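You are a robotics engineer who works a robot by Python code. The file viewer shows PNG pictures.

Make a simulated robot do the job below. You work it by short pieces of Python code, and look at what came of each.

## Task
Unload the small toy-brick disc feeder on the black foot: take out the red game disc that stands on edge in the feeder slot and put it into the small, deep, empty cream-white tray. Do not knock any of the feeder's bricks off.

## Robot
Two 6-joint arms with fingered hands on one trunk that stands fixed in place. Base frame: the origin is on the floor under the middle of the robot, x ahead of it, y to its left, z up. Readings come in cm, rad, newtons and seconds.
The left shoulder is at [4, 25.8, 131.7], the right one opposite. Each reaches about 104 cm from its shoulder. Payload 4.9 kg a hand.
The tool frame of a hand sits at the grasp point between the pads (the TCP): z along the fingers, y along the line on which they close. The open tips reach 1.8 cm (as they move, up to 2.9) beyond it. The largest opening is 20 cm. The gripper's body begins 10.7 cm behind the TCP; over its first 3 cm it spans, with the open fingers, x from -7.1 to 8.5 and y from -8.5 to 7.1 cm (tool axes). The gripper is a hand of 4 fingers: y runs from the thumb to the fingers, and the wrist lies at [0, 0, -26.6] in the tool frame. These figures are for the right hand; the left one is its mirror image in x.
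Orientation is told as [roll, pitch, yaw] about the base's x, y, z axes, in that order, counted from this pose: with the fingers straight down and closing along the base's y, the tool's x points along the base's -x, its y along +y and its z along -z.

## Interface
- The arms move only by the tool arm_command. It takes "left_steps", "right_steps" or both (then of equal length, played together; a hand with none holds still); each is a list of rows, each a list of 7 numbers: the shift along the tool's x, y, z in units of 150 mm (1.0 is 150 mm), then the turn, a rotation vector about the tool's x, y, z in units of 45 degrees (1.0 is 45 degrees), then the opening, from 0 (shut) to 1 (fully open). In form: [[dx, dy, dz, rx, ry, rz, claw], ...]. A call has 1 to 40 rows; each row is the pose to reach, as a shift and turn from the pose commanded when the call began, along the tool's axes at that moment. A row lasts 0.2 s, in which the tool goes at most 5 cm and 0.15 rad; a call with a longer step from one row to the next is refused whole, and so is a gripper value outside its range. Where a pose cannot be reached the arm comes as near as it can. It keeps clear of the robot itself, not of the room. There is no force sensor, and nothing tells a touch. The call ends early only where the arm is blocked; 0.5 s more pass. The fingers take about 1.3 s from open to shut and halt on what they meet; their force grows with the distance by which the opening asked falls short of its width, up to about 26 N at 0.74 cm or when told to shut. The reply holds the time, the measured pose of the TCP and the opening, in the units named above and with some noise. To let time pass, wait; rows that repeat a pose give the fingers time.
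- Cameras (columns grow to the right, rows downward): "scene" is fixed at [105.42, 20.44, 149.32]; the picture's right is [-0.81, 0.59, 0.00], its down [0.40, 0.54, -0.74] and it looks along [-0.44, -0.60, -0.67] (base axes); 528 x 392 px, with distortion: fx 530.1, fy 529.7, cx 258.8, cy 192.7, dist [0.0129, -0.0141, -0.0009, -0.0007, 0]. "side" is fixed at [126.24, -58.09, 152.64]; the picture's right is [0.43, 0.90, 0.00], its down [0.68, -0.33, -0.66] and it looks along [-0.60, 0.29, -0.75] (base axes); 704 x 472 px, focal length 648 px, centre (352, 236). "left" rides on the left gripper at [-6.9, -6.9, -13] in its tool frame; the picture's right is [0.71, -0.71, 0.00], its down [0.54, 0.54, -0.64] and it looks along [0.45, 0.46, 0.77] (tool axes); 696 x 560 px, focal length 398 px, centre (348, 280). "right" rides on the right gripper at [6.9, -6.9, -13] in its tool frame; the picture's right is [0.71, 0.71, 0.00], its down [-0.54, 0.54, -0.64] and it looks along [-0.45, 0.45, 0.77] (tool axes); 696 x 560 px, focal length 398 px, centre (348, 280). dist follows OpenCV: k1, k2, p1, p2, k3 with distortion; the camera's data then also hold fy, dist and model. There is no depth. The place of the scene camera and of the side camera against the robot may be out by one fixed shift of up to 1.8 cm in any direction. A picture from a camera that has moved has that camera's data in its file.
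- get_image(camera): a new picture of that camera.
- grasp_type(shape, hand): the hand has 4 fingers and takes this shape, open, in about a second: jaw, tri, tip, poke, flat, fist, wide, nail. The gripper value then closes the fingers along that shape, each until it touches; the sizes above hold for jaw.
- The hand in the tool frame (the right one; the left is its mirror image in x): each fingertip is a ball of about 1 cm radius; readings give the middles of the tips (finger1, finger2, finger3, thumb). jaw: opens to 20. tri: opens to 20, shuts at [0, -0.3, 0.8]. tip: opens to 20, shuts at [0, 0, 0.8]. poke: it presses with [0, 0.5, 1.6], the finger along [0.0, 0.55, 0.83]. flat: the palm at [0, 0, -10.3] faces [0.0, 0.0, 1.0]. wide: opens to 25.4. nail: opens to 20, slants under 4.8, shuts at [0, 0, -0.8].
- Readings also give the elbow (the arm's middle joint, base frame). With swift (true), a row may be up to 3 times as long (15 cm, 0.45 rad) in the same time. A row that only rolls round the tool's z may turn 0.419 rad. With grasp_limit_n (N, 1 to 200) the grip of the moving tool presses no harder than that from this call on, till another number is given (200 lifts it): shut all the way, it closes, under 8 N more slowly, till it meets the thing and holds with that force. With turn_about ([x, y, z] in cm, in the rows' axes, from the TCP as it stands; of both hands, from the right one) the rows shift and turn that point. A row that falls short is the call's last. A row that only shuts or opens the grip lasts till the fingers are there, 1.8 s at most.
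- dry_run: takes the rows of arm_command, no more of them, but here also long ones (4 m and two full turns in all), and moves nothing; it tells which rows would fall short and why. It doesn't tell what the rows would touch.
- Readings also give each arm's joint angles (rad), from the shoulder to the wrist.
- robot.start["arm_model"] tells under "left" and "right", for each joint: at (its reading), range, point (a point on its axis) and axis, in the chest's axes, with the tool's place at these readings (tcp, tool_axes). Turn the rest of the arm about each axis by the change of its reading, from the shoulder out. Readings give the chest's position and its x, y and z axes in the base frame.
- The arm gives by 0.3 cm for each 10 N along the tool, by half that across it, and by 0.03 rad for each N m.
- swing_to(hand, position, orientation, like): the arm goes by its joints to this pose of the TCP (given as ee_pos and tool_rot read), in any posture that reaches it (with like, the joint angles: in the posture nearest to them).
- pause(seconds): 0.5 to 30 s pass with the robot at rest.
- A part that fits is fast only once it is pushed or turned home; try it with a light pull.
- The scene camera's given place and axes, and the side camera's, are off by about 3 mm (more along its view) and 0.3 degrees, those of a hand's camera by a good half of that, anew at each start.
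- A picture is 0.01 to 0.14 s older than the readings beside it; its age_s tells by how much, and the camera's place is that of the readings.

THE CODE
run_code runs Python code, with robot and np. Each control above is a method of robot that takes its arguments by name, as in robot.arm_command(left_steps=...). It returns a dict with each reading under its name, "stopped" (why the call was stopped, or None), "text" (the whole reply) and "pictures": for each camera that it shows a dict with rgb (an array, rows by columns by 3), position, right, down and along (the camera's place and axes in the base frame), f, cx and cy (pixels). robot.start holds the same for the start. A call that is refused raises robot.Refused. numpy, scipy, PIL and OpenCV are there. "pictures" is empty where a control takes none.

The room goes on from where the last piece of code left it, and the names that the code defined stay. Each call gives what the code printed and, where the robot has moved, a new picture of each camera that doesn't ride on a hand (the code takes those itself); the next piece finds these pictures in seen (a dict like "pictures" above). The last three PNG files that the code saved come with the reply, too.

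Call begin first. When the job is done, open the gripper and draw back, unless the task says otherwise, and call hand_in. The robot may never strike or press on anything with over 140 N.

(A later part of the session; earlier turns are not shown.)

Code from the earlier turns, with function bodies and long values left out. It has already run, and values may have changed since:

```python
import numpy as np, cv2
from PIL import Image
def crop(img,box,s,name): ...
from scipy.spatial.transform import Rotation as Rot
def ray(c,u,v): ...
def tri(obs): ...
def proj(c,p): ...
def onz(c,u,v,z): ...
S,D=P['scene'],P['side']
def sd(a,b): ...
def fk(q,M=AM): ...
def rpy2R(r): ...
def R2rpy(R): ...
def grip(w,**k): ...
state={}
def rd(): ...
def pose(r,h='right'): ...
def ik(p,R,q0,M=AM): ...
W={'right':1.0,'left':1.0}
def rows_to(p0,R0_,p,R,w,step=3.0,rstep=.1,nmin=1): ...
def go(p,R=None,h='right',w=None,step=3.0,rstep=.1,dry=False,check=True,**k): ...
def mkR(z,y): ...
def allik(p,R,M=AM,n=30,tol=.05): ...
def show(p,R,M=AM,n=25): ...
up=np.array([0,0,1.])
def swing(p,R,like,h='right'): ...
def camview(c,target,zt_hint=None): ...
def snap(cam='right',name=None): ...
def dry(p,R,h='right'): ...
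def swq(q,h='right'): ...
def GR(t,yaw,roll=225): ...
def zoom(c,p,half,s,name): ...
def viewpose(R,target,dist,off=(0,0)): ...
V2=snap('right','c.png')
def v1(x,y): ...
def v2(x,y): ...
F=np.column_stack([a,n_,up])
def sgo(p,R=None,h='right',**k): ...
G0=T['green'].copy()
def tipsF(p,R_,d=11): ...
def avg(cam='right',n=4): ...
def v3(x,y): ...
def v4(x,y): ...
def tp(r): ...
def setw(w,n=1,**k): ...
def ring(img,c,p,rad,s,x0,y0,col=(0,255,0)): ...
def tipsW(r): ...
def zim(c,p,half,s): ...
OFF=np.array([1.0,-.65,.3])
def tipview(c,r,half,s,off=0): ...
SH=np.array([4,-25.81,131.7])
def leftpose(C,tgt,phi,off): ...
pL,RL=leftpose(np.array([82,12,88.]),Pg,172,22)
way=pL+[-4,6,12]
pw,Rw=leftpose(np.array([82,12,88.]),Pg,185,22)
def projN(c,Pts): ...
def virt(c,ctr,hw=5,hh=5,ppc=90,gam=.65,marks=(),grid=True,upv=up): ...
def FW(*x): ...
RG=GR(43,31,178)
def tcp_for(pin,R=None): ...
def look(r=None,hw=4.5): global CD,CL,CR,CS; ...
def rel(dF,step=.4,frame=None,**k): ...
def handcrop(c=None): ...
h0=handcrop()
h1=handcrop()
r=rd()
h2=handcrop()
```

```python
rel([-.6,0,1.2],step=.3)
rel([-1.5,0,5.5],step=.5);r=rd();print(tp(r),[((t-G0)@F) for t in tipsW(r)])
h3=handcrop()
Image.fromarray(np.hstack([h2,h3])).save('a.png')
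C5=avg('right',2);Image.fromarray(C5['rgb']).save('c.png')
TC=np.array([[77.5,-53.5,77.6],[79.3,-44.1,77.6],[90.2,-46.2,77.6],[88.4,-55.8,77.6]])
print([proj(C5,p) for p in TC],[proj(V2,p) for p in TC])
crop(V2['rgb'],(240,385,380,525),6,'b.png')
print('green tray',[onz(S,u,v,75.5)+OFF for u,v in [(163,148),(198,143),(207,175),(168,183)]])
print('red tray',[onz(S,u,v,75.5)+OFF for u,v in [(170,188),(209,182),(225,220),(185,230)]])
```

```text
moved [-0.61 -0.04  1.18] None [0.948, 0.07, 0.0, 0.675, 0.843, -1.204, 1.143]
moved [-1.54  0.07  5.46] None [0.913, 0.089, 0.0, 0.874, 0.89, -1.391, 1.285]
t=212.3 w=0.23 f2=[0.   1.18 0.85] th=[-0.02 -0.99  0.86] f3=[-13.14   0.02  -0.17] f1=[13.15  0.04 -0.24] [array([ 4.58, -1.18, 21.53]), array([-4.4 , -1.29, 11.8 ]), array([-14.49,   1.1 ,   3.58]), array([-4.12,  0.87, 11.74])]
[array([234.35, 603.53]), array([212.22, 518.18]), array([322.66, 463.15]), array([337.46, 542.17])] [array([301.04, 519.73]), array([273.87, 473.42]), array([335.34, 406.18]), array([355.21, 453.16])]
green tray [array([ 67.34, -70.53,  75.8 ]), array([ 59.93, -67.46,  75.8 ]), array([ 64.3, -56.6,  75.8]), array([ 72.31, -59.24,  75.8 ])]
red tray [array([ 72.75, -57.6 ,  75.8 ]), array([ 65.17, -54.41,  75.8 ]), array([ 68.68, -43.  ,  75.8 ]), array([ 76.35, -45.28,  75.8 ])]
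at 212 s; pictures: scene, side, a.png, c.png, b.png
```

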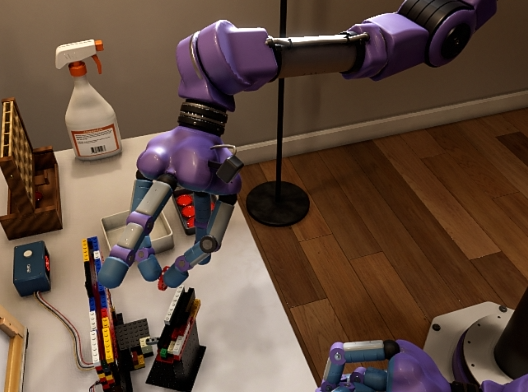

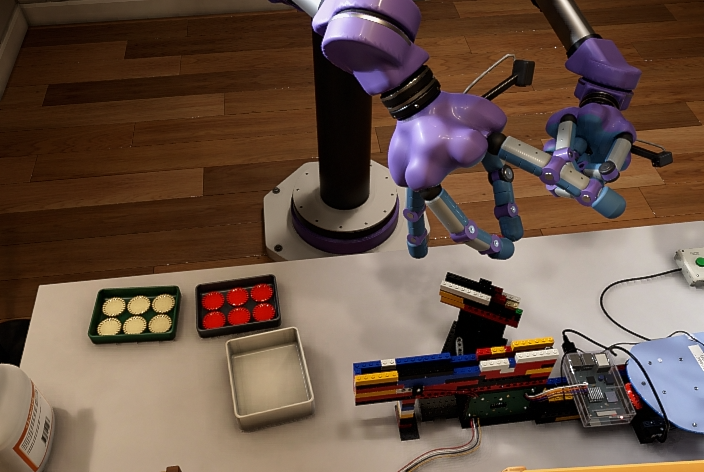

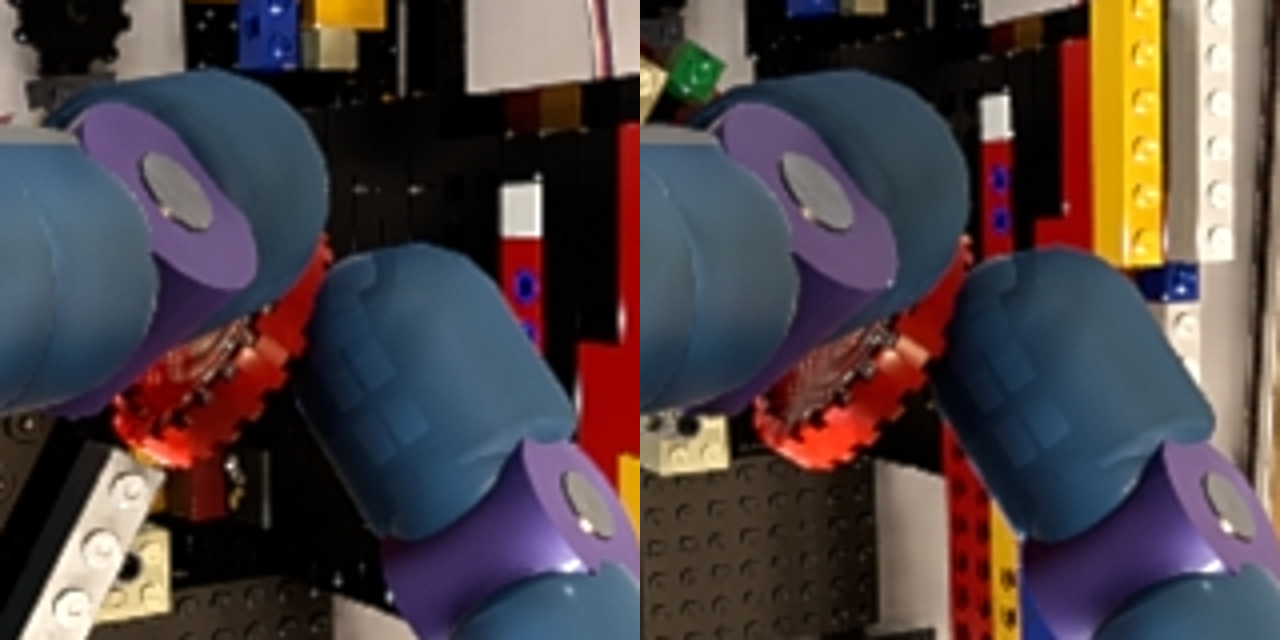

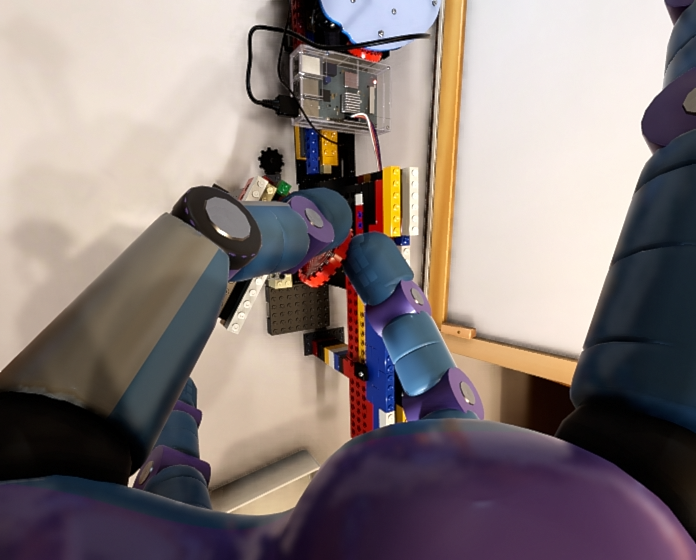

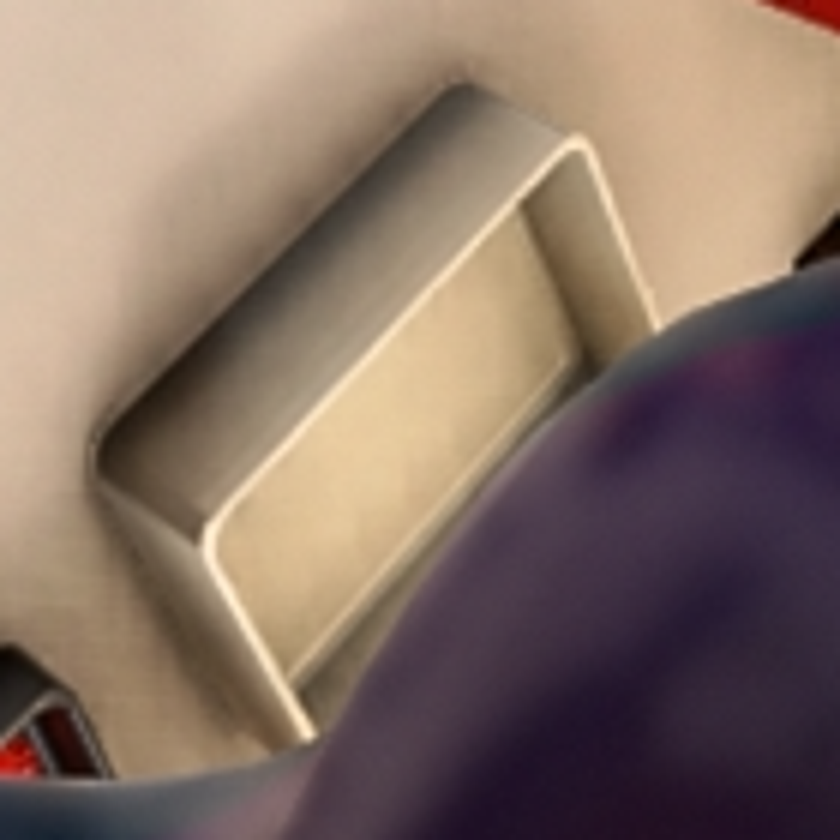

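```python
TCc=TC.mean(0);ta=(TC[2]+TC[3]-TC[0]-TC[1]);ta/=np.linalg.norm(ta);tb=np.cross(up,ta)
rim=np.vstack([np.linspace(TC[i],TC[(i+1)%4],40) for i in range(4)])
walls=np.vstack([rim-[0,0,d] for d in [0,.8,1.6,2.4,3.2]])
def chain(P,n=8):return np.vstack([np.linspace(P[i],P[i+1],n) for i in range(len(P)-1)])
def handpts():
    out=[]
    for s in (1,-1):
        for dy in (0,.6):
            out.append(chain(np.array([[0,s*(1.45+dy),1.05],[0,s*(2.8+dy),-1.44],[0,s*(5.9+dy*.7),-4.5],[0,s*5.5,-11]])))
        out.append(chain(np.array([[s*13.3,0,0],[s*5.5,0,-11]])));out.append(chain(np.array([[s*14.7,0,-1.1],[s*5.5,0,-11]])))
    return np.vstack(out)
HP=handpts();dcen=np.array([0,0,.8])+RG.T@(F@np.array([-.3,0,-1.85]));print('disc centre in tool',dcen)
th=np.linspace(0,2*np.pi,24);DP=np.vstack([dcen+np.c_[1.67*np.cos(th),np.full(24,y),1.67*np.sin(th)] for y in(-.36,.36)])
from scipy.spatial import cKDTree
KT=cKDTree(walls)
def RT(yaw,beta,tx):
    yv=np.array([np.cos(np.radians(yaw)),np.sin(np.radians(yaw)),0]);R=mkR([0,0,-1],yv)
    return R@Rot.from_euler('x',-beta,degrees=True).as_matrix()@Rot.from_euler('y',tx,degrees=True).as_matrix()
res=[]
for yaw in [-50,-40,-30,-20,-10,0]:
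 for beta in range(14,40,2):
  for tx in [0,4,8,12]:
    R_=RT(yaw,beta,tx)
    for da in [-2.5,-1.5,-.5,.5,1.5,2.5]:
     for db in [-1,0,1,2]:
      dc=TCc+ta*da+tb*db
      for z in np.arange(76,80,.2):
        p=dc-R_@dcen;p[2]=z-(R_@[0,0,.8])[2]
        if np.linalg.norm(p-26.57*R_[:,2]-SH)>77.0:continue
        Hh=p+HP@R_.T
        if Hh[:,2].min()<74+1.3+.8:continue
        cl=KT.query(Hh)[0].min()-1.3
        if cl<.5:continue
        res.append(((p+DP@R_.T)[:,2].min()-74.25,yaw,beta,tx,da,db,z,cl,Hh[:,2].min()-75.3));break
res.sort()
for x in res[:25]:print(np.round(x,2))
```

```text
disc centre in tool [-1.48 -0.    1.95]
[  0.92 -50.    20.    12.    -1.5   -1.    78.2    0.54   1.04]
[  0.92 -50.    20.    12.    -1.5    0.    78.2    0.55   1.04]
[  0.95 -40.    22.    12.    -0.5    0.    78.2    0.57   1.06]
[  0.98 -50.    24.    12.    -0.5   -1.    78.2    0.64   1.09]
[  1.02 -40.    26.    12.     0.5   -1.    78.2    0.55   1.12]
[  1.02 -40.    26.    12.     0.5    0.    78.2    0.55   1.12]
[  1.05 -50.    28.    12.     0.5   -1.    78.2    0.58   1.15]
[  1.05 -40.    28.    12.     1.5    0.    78.2    0.65   1.15]
[  1.15 -50.    22.    12.    -1.5   -1.    78.4    0.55   1.26]
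[  1.15 -50.    22.    12.    -1.5    0.    78.4    0.56   1.26]
[  1.15 -40.    22.    12.    -0.5   -1.    78.4    0.74   1.26]
[  1.15 -30.    22.    12.    -0.5    1.    78.4    0.54   1.26]
[  1.18 -50.    24.    12.    -0.5    0.    78.4    0.6    1.29]
[  1.18 -40.    24.    12.    -0.5   -1.    78.4    0.56   1.29]
[  1.18 -40.    24.    12.    -0.5    0.    78.4    0.57   1.29]
[  1.22 -50.    26.    12.    -0.5   -1.    78.4    0.62   1.32]
[  1.22 -50.    26.    12.    -0.5    0.    78.4    0.51   1.32]
[  1.22 -50.    26.    12.     0.5   -1.    78.4    0.99   1.32]
[  1.22 -50.    26.    12.     0.5    0.    78.4    0.52   1.32]
[  1.22 -30.    26.    12.     0.5   -1.    78.4    0.56   1.32]
[  1.22 -30.    26.    12.     0.5    0.    78.4    0.56   1.32]
[  1.22 -30.    26.    12.     0.5    1.    78.4    0.51   1.32]
[  1.25 -50.    24.     8.    -1.5   -1.    78.4    0.5    2.04]
[  1.25 -40.    24.     8.    -0.5   -1.    78.4    0.67   2.04]
[  1.25 -40.    24.     8.    -0.5    0.    78.4    0.67   2.04]
at 212 s; pictures: none, as the robot has not moved
```

```python
RP=RT(-28,25,11)
dc=TCc+ta*(-.2);PP=dc-RP@dcen;PP[2]=78.5-(RP@[0,0,.8])[2]
print(PP,np.linalg.norm(PP-26.57*RP[:,2]-SH),KT.query(PP+HP@RP.T)[0].min()-1.3,(PP+DP@RP.T)[:,2].min())
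print([PP+RP@np.array(t) for t in [[14.6,0,-1.3],[-14.6,0,-1.3]]])
p0,Rc=pose(state['r']);rv=Rot.from_matrix(Rc.T@RP).as_rotvec();print(np.linalg.norm(rv))
q=state['r']['right_joint angles']
Rm=Rc@Rot.from_rotvec(rv*.4).as_matrix()
for p,R_ in [([85,-34,97],Rm),(PP+[0,0,14],RP),(PP+[0,0,6],RP),(PP,RP)]:
    q,e=ik(np.array(p),R_,q);print(q,round(e,3),fk(q)[2][3])
sgo([85,-34,97],Rm,step=.9,rstep=.04);print(tp(rd()))
h4=handcrop()
sgo(PP+[0,0,14],RP,step=.9,rstep=.04);print(tp(rd()))
C6=avg('right',2);Image.fromarray(C6['rgb']).save('c.png')
Image.fromarray(np.hstack([h3,h4,handcrop(C6)])).save('a.png')
```

```text
[ 83.34 -48.47  79.21] 76.38376695442568 0.48736784112485787 75.56532807598408
[array([ 88.44, -35.23,  82.89]), array([ 77.06, -61.64,  77.84])]
0.774642679488492
[ 0.83  0.24  0.    1.05  0.96 -1.64  1.15] 0.0 [ 32.91 -34.65 109.57]
[ 0.86  0.35  0.    0.9   0.77 -1.57  0.69] 0.0 [ 32.79 -38.52 111.37]
[ 0.85  0.32  0.    0.73  0.68 -1.34  0.57] 0.0 [ 32.65 -37.69 110.68]
[ 0.9   0.3   0.    0.49  0.61 -1.12  0.44] 0.0 [ 33.95 -36.91 112.12]
right [ 85.03 -34.    96.98] err [ 0.03  0.   -0.02] rot 0.004 w 0.22 q [0.824, 0.239, 0.0, 1.061, 0.956, -1.644, 1.161] None
t=216.3 w=0.22 f2=[0.   1.18 0.85] th=[-0.02 -0.99  0.86] f3=[-13.14   0.02  -0.17] f1=[13.15  0.04 -0.24]
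right [ 83.29 -48.31  93.44] err [-0.05  0.16  0.23] rot 0.005 w 0.34 q [0.86, 0.347, 0.0, 0.911, 0.77, -1.581, 0.695] None
t=220.8 w=0.34 f2=[0.   1.18 0.85] th=[ 0.01 -1.06  0.82] f3=[-13.14   0.02  -0.17] f1=[13.15  0.04 -0.24]
at 221 s; pictures: scene, side, c.png, a.png
```

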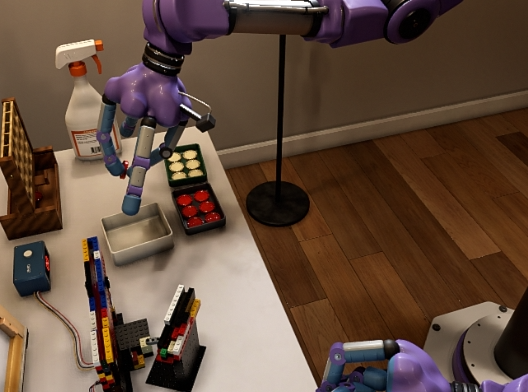

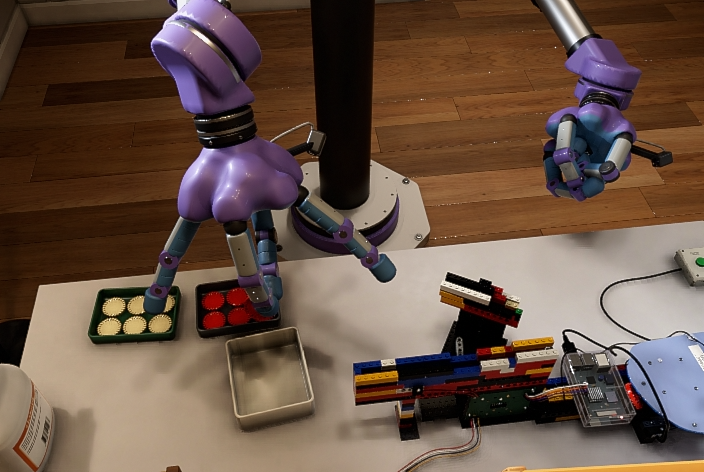

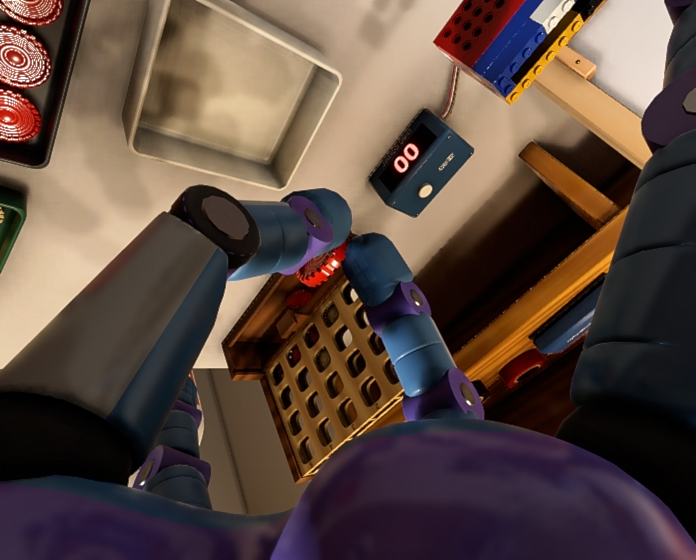

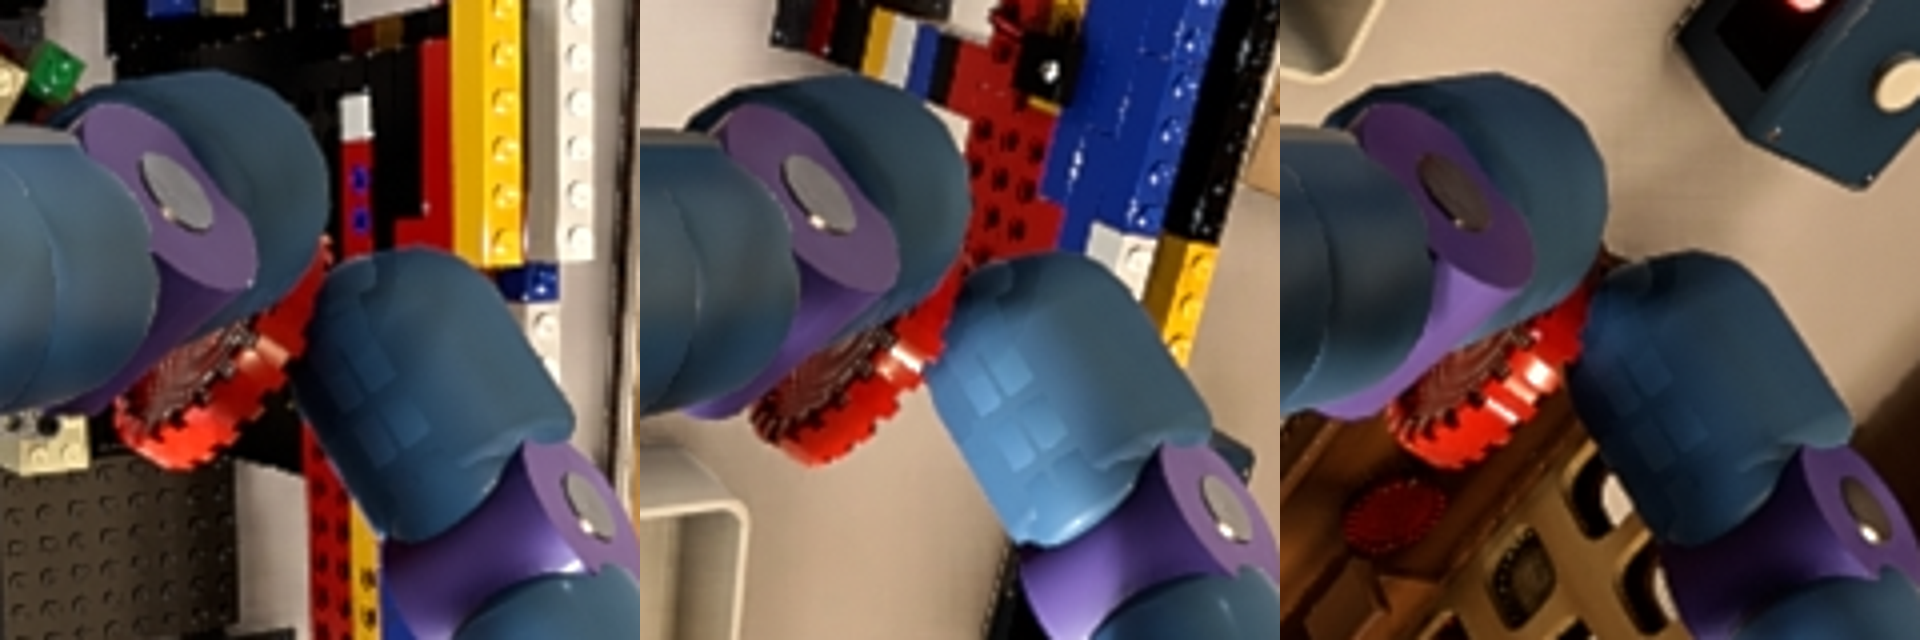

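```python
print([proj(C6,p) for p in TC])
sgo(PP+[0,0,3],RP,step=.8);print(tp(rd()))
C7=avg('right',2);im=cv2.resize(C7['rgb'],None,fx=2,fy=2,interpolation=cv2.INTER_CUBIC)
for p in rim:
    u,v=proj(C7,p);cv2.circle(im,(int(2*u),int(2*v)),1,(0,255,0),-1)
Image.fromarray(im).save('c.png')
def trayviews():
    CS=avg('scene',2);CD=avg('side',2)
    Image.fromarray(np.hstack([virt(CS,TCc-OFF,17,13,25,grid=False),virt(CD,TCc-OFF,19,13,25,grid=False)])).save('a.png')
trayviews()
```

```text
[array([136.26, 152.2 ]), array([177.2 ,  -9.55]), array([343.3,  75.8]), array([285.68, 190.94])]
right [ 83.43 -48.64  82.11] err [ 0.09 -0.17 -0.1 ] rot 0.005 w 0.33 q [0.874, 0.312, 0.0, 0.613, 0.648, -1.239, 0.501] None
t=224.8 w=0.33 f2=[0.   1.18 0.85] th=[-0.04 -0.98  0.83] f3=[-13.14   0.02  -0.17] f1=[13.15  0.04 -0.24]
at 225 s; pictures: scene, side, c.png, a.png
```

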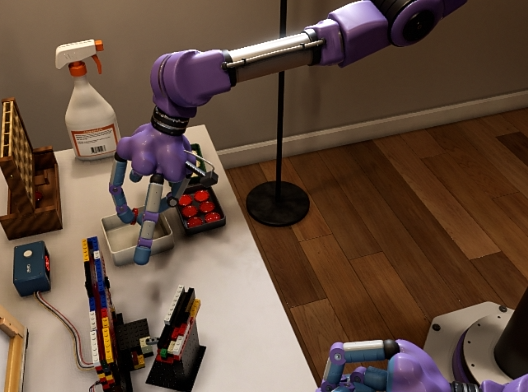

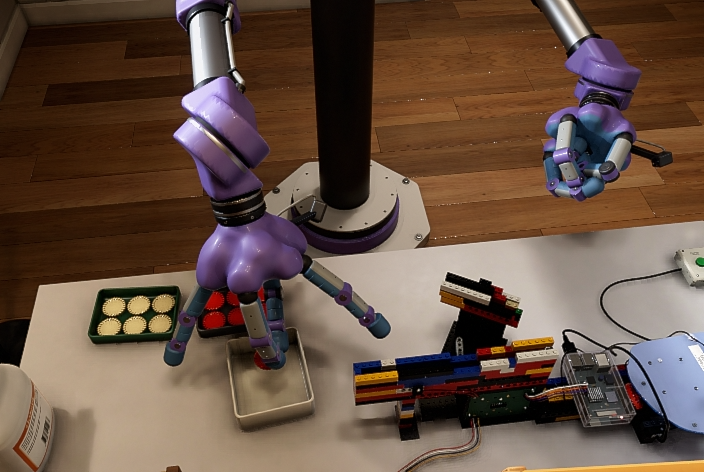

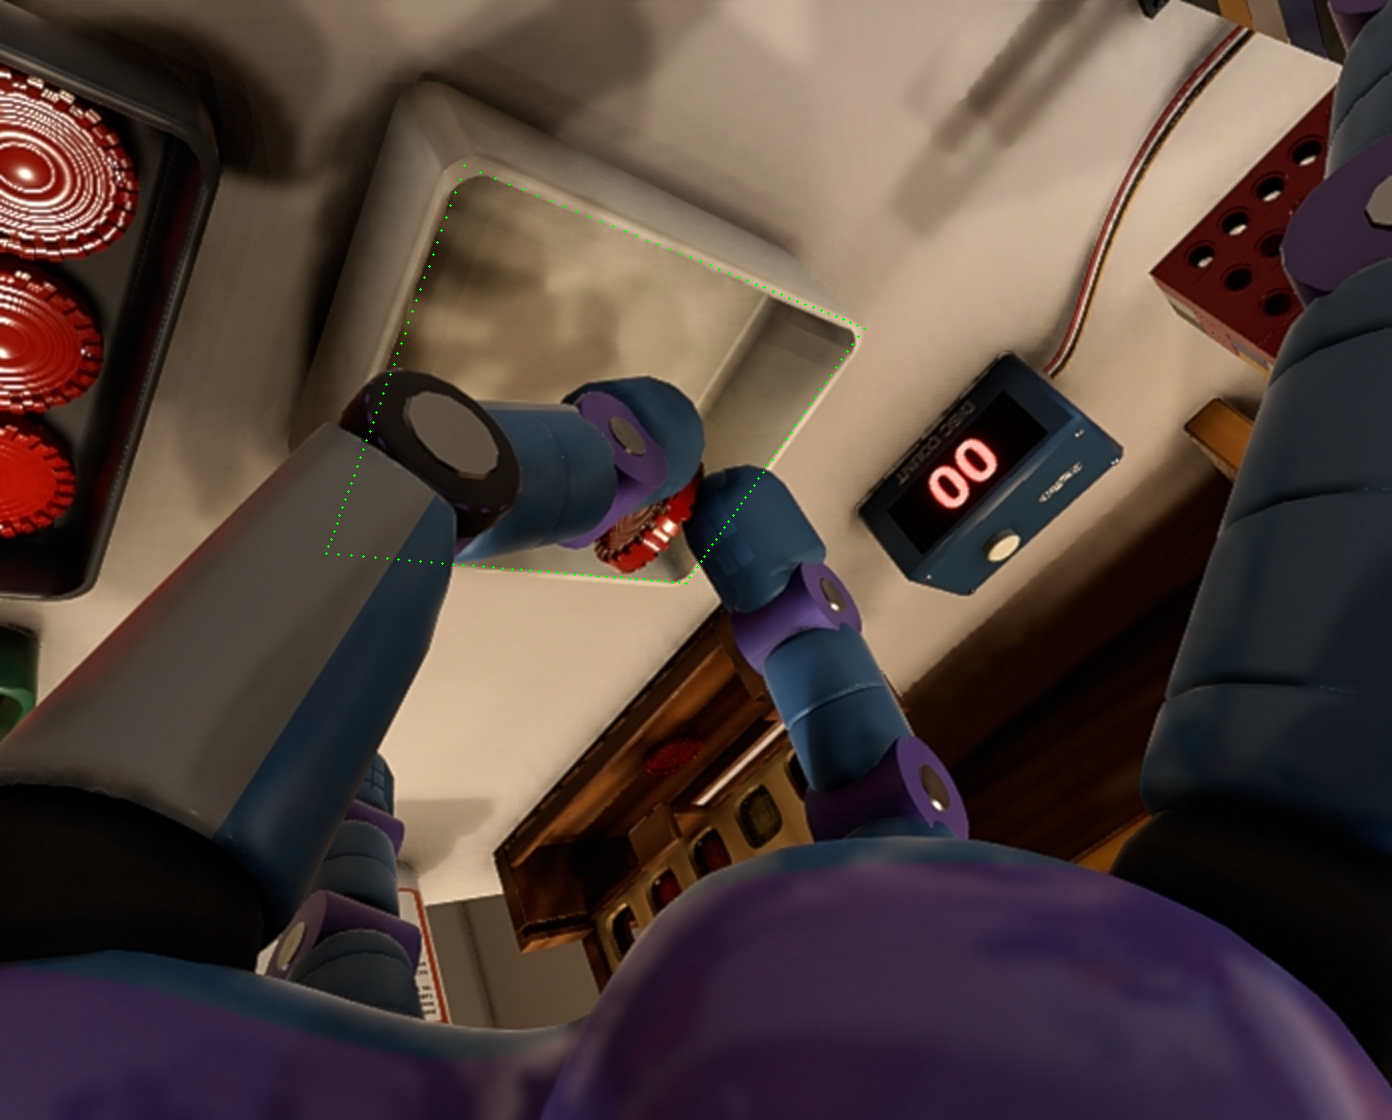

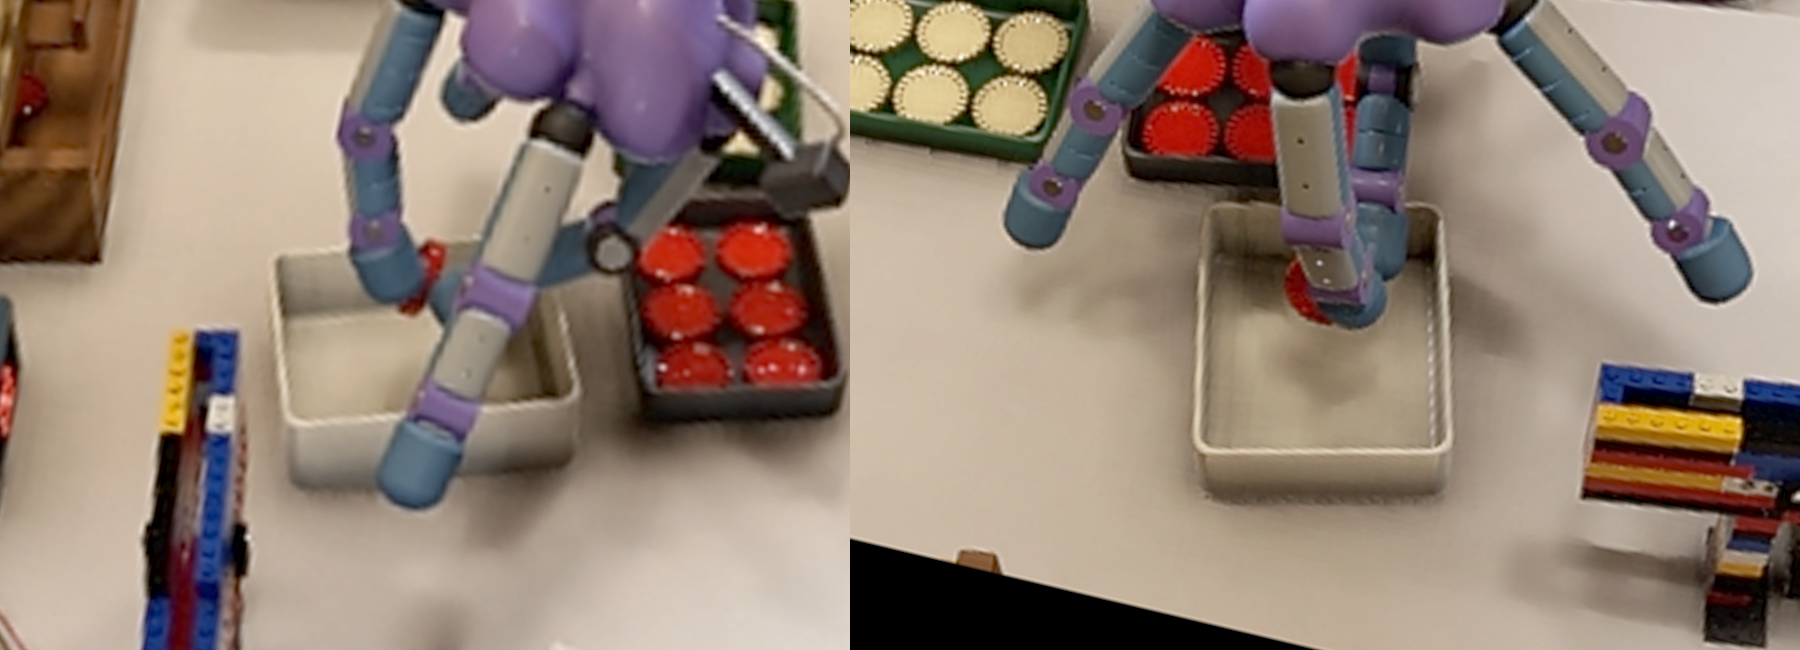

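```python
rel([0,0,-3.0],step=.3);r=rd();print(tp(r),r['right_ee_pos'])
p,Rc=pose(r);print('rim clearance',KT.query(p+HP@Rc.T)[0].min()-1.3,'disc bottom',(p+DP@Rc.T)[:,2].min(),'lowest finger',(p+HP@Rc.T)[:,2].min()-1.3)
C7=avg('right',2);im=cv2.resize(C7['rgb'],None,fx=2,fy=2,interpolation=cv2.INTER_CUBIC)
for p in rim:
    u,v=proj(C7,p);cv2.circle(im,(int(2*u),int(2*v)),1,(0,255,0),-1)
Image.fromarray(im).save('c.png');trayviews()
```

```text
moved [-0.05  0.13 -2.94] None [0.915, 0.302, 0.0, 0.468, 0.609, -1.115, 0.426]
t=227.8 w=0.33 f2=[0.   1.18 0.85] th=[-0.04 -0.98  0.83] f3=[-13.14   0.02  -0.17] f1=[13.15  0.04 -0.24] [83.25, -48.58, 79.15]
rim clearance 0.42627734176463794 disc bottom 75.49782786614256 lowest finger 75.56056010975249
at 228 s; pictures: scene, side, c.png, a.png
```

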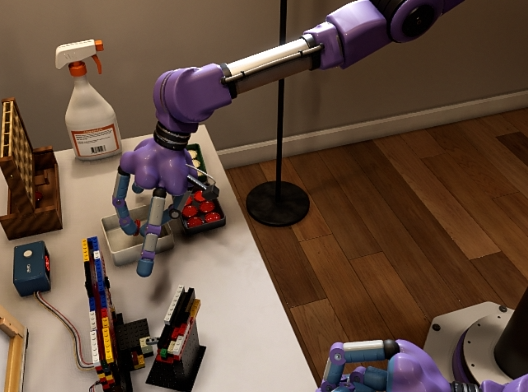

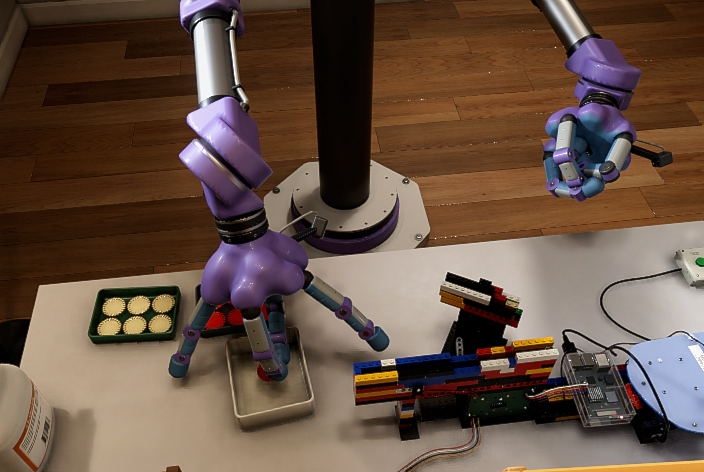

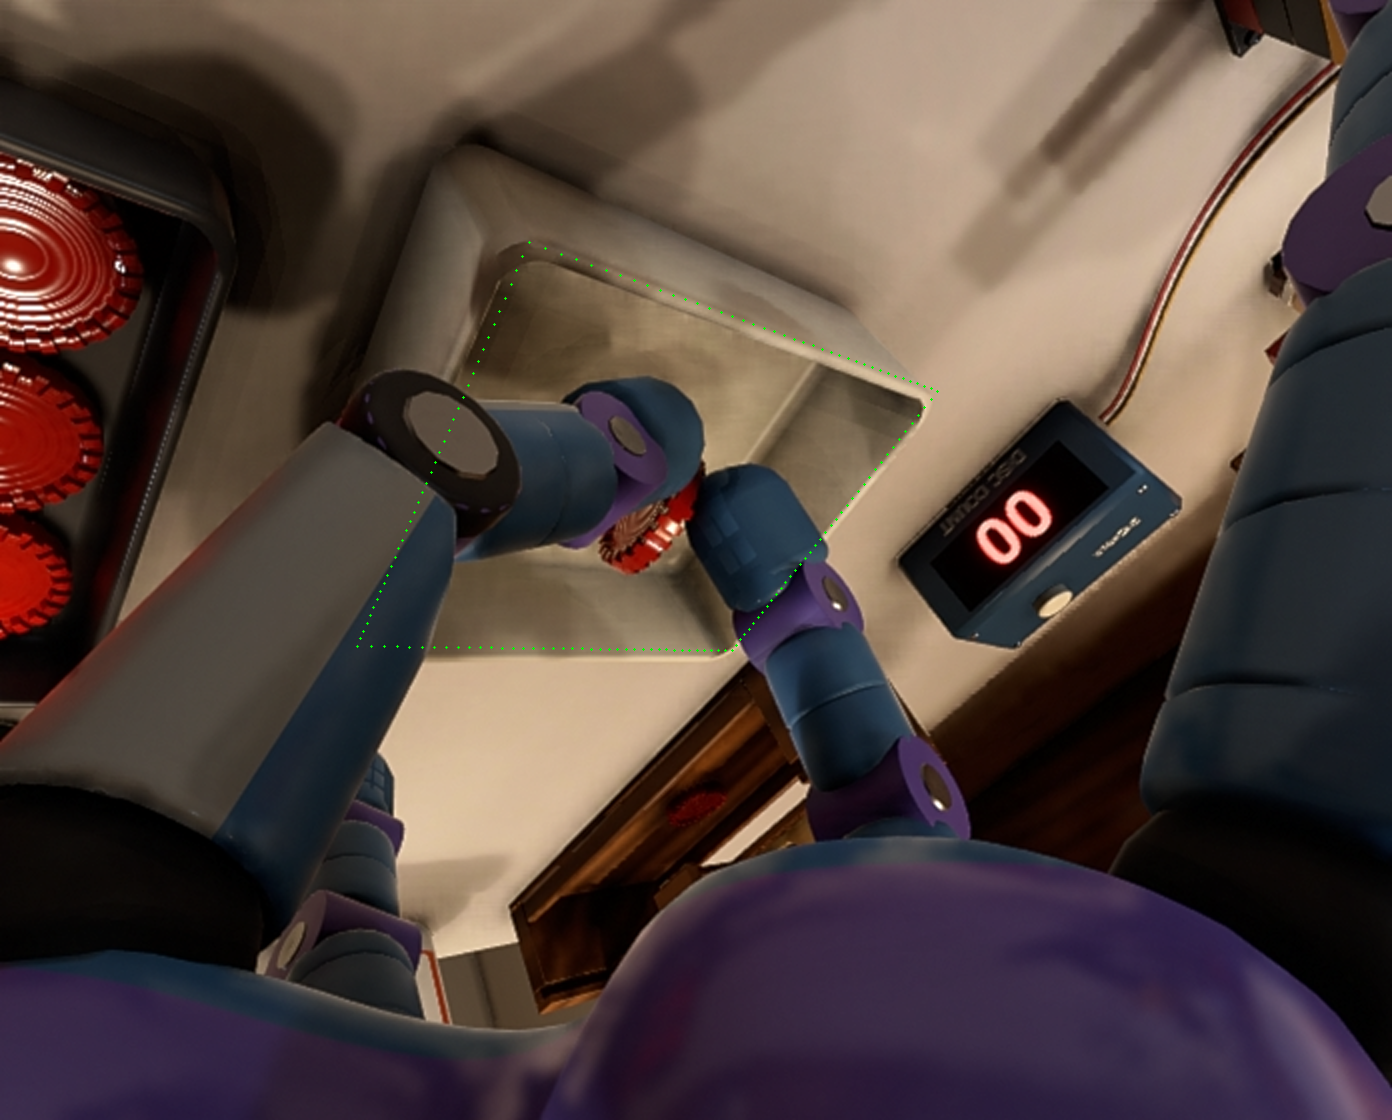

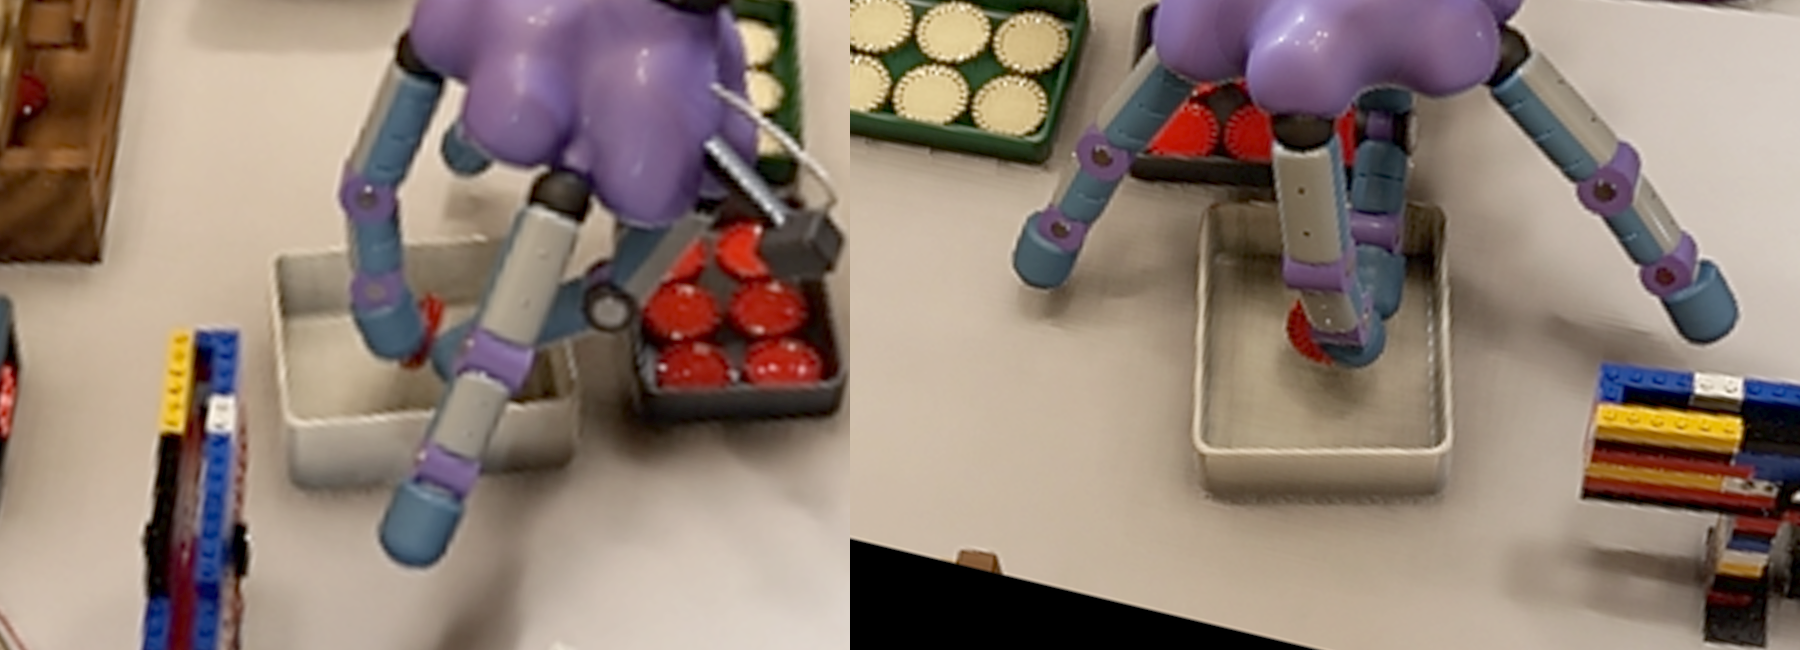

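```python
rel([0,0,-.3],step=.15);print(tp(rd()))
setw(.075);r=robot.pause(seconds=2);state['r']=r;print(tp(r))
Image.fromarray(snap('right')['rgb']).save('b.png')
rel([0,0,4],step=.6);rel([0,0,10],step=1.5);rd()
Image.fromarray(snap('right')['rgb']).save('c.png');trayviews()
```

```text
moved [ 0.02 -0.03 -0.29] None [0.92, 0.302, 0.0, 0.45, 0.606, -1.101, 0.417]
t=229.2 w=0.33 f2=[0.   1.18 0.85] th=[-0.04 -0.98  0.83] f3=[-13.14   0.02  -0.17] f1=[13.15  0.04 -0.24]
0.075 t=230.5 w=1.45 f2=[-0.03  1.7   0.8 ] th=[-0.03 -1.65  0.84] f3=[-14.52  -0.04  -1.2 ] f1=[14.23  0.04 -0.92]
t=232.8 w=1.45 f2=[-0.03  1.7   0.8 ] th=[-0.03 -1.65  0.84] f3=[-14.42  -0.09  -1.33] f1=[14.23  0.04 -0.92]
moved [-0.02 -0.09  3.98] None [0.866, 0.316, 0.0, 0.642, 0.656, -1.265, 0.517]
moved [0.1  0.23 9.83] None [0.866, 0.346, 0.0, 0.887, 0.768, -1.567, 0.684]
at 237 s; pictures: scene, side, b.png, c.png, a.png
```

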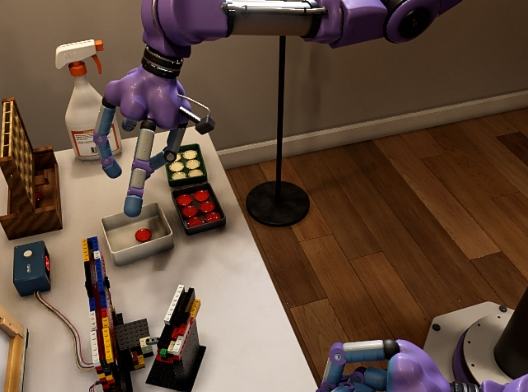

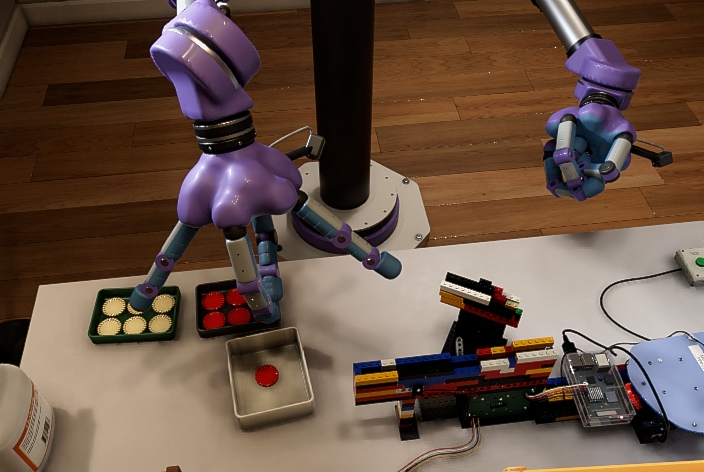

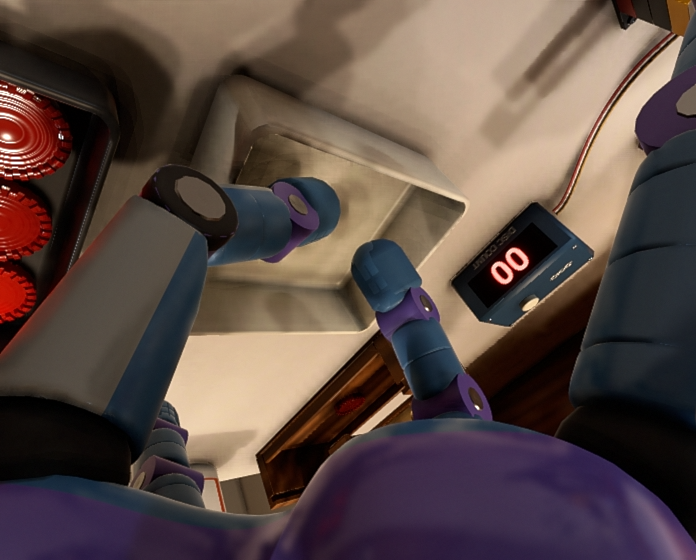

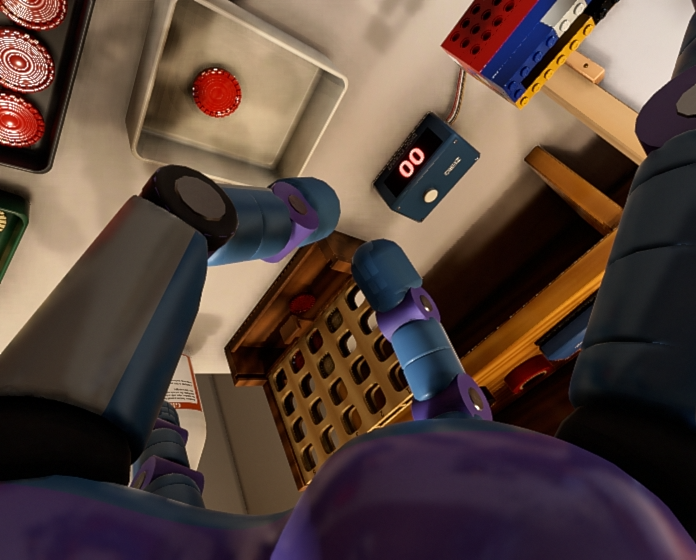

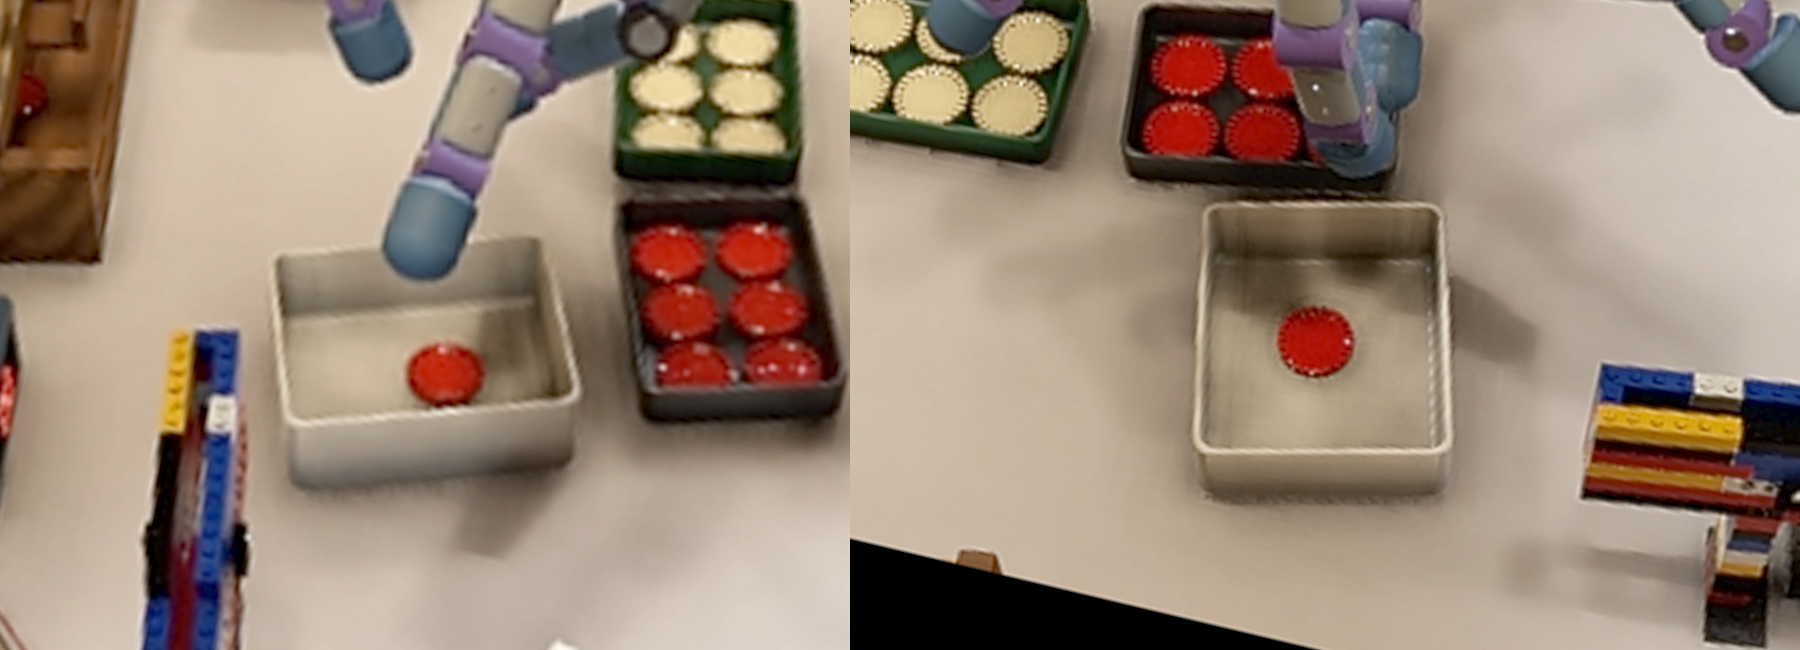

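```python
sgo([80,-44,104],RT(-20,42,8),step=2.5)
sgo([72,-40,106],RT(-15,50,8),step=2.5)
state['r']=robot.grasp_type(shape='jaw',hand='right');W['right']=1.0;rd()
sgo(pL+[-1,1,4],RL,h='left')
sgo(way,Rw,h='left')
sgo([72,16,106],Rw,h='left')
state['r']=robot.grasp_type(shape='jaw',hand='left');r=robot.pause(seconds=2);state['r']=r
print(r['left_width'],r['right_width'],r['left_ee_pos'],r['right_ee_pos'])
CS=avg('scene',3);CD=avg('side',3);ctr=FW(-4.5,0,-3)-OFF
Image.fromarray(np.vstack([np.hstack([virt(c,ctr,9,9,40,grid=False) for c in (S,CS)]),np.hstack([virt(c,ctr,9,6,40,grid=False) for c in (D,CD)])])).save('a.png')
d1=np.abs(CS['rgb'].astype(int)-S['rgb']).clip(0,85).astype(np.uint8)*3;d2=np.abs(CD['rgb'].astype(int)-D['rgb']).clip(0,85).astype(np.uint8)*3
Image.fromarray(np.hstack([np.vstack([d1,np.zeros((80,528,3),np.uint8)]),d2])).save('b.png')
```

```text
right [ 80.12 -43.99 103.89] err [ 0.12  0.01 -0.11] rot 0.006 w 1.45 q [0.614, 0.37, 0.0, 1.504, 0.771, -1.651, 0.752] None
right [ 71.96 -40.15 106.12] err [-0.04 -0.15  0.12] rot 0.005 w 1.45 q [0.342, 0.487, 0.0, 1.908, 0.845, -1.616, 0.824] None
left [81.9  -3.29 91.83] err [-0.06 -0.06 -0.05] rot 0.005 w 0.02 q [0.538, -0.138, 0.0, 0.923, 1.665, -0.911, 2.656] None
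left [79.05  1.73 99.88] err [ 0.09 -0.04  0.  ] rot 0.005 w 0.02 q [0.417, -0.068, 0.0, 1.264, 1.662, -1.005, 2.688] None
left [ 72.13  16.14 105.8 ] err [ 0.13  0.14 -0.2 ] rot 0.003 w 0.02 q [0.244, 0.281, 0.0, 1.616, 1.888, -1.051, 2.92] None
19.94 19.94 [72.16, 16.12, 105.81] [71.97, -40.16, 106.17]
at 248 s; pictures: scene, side, a.png, b.png
```

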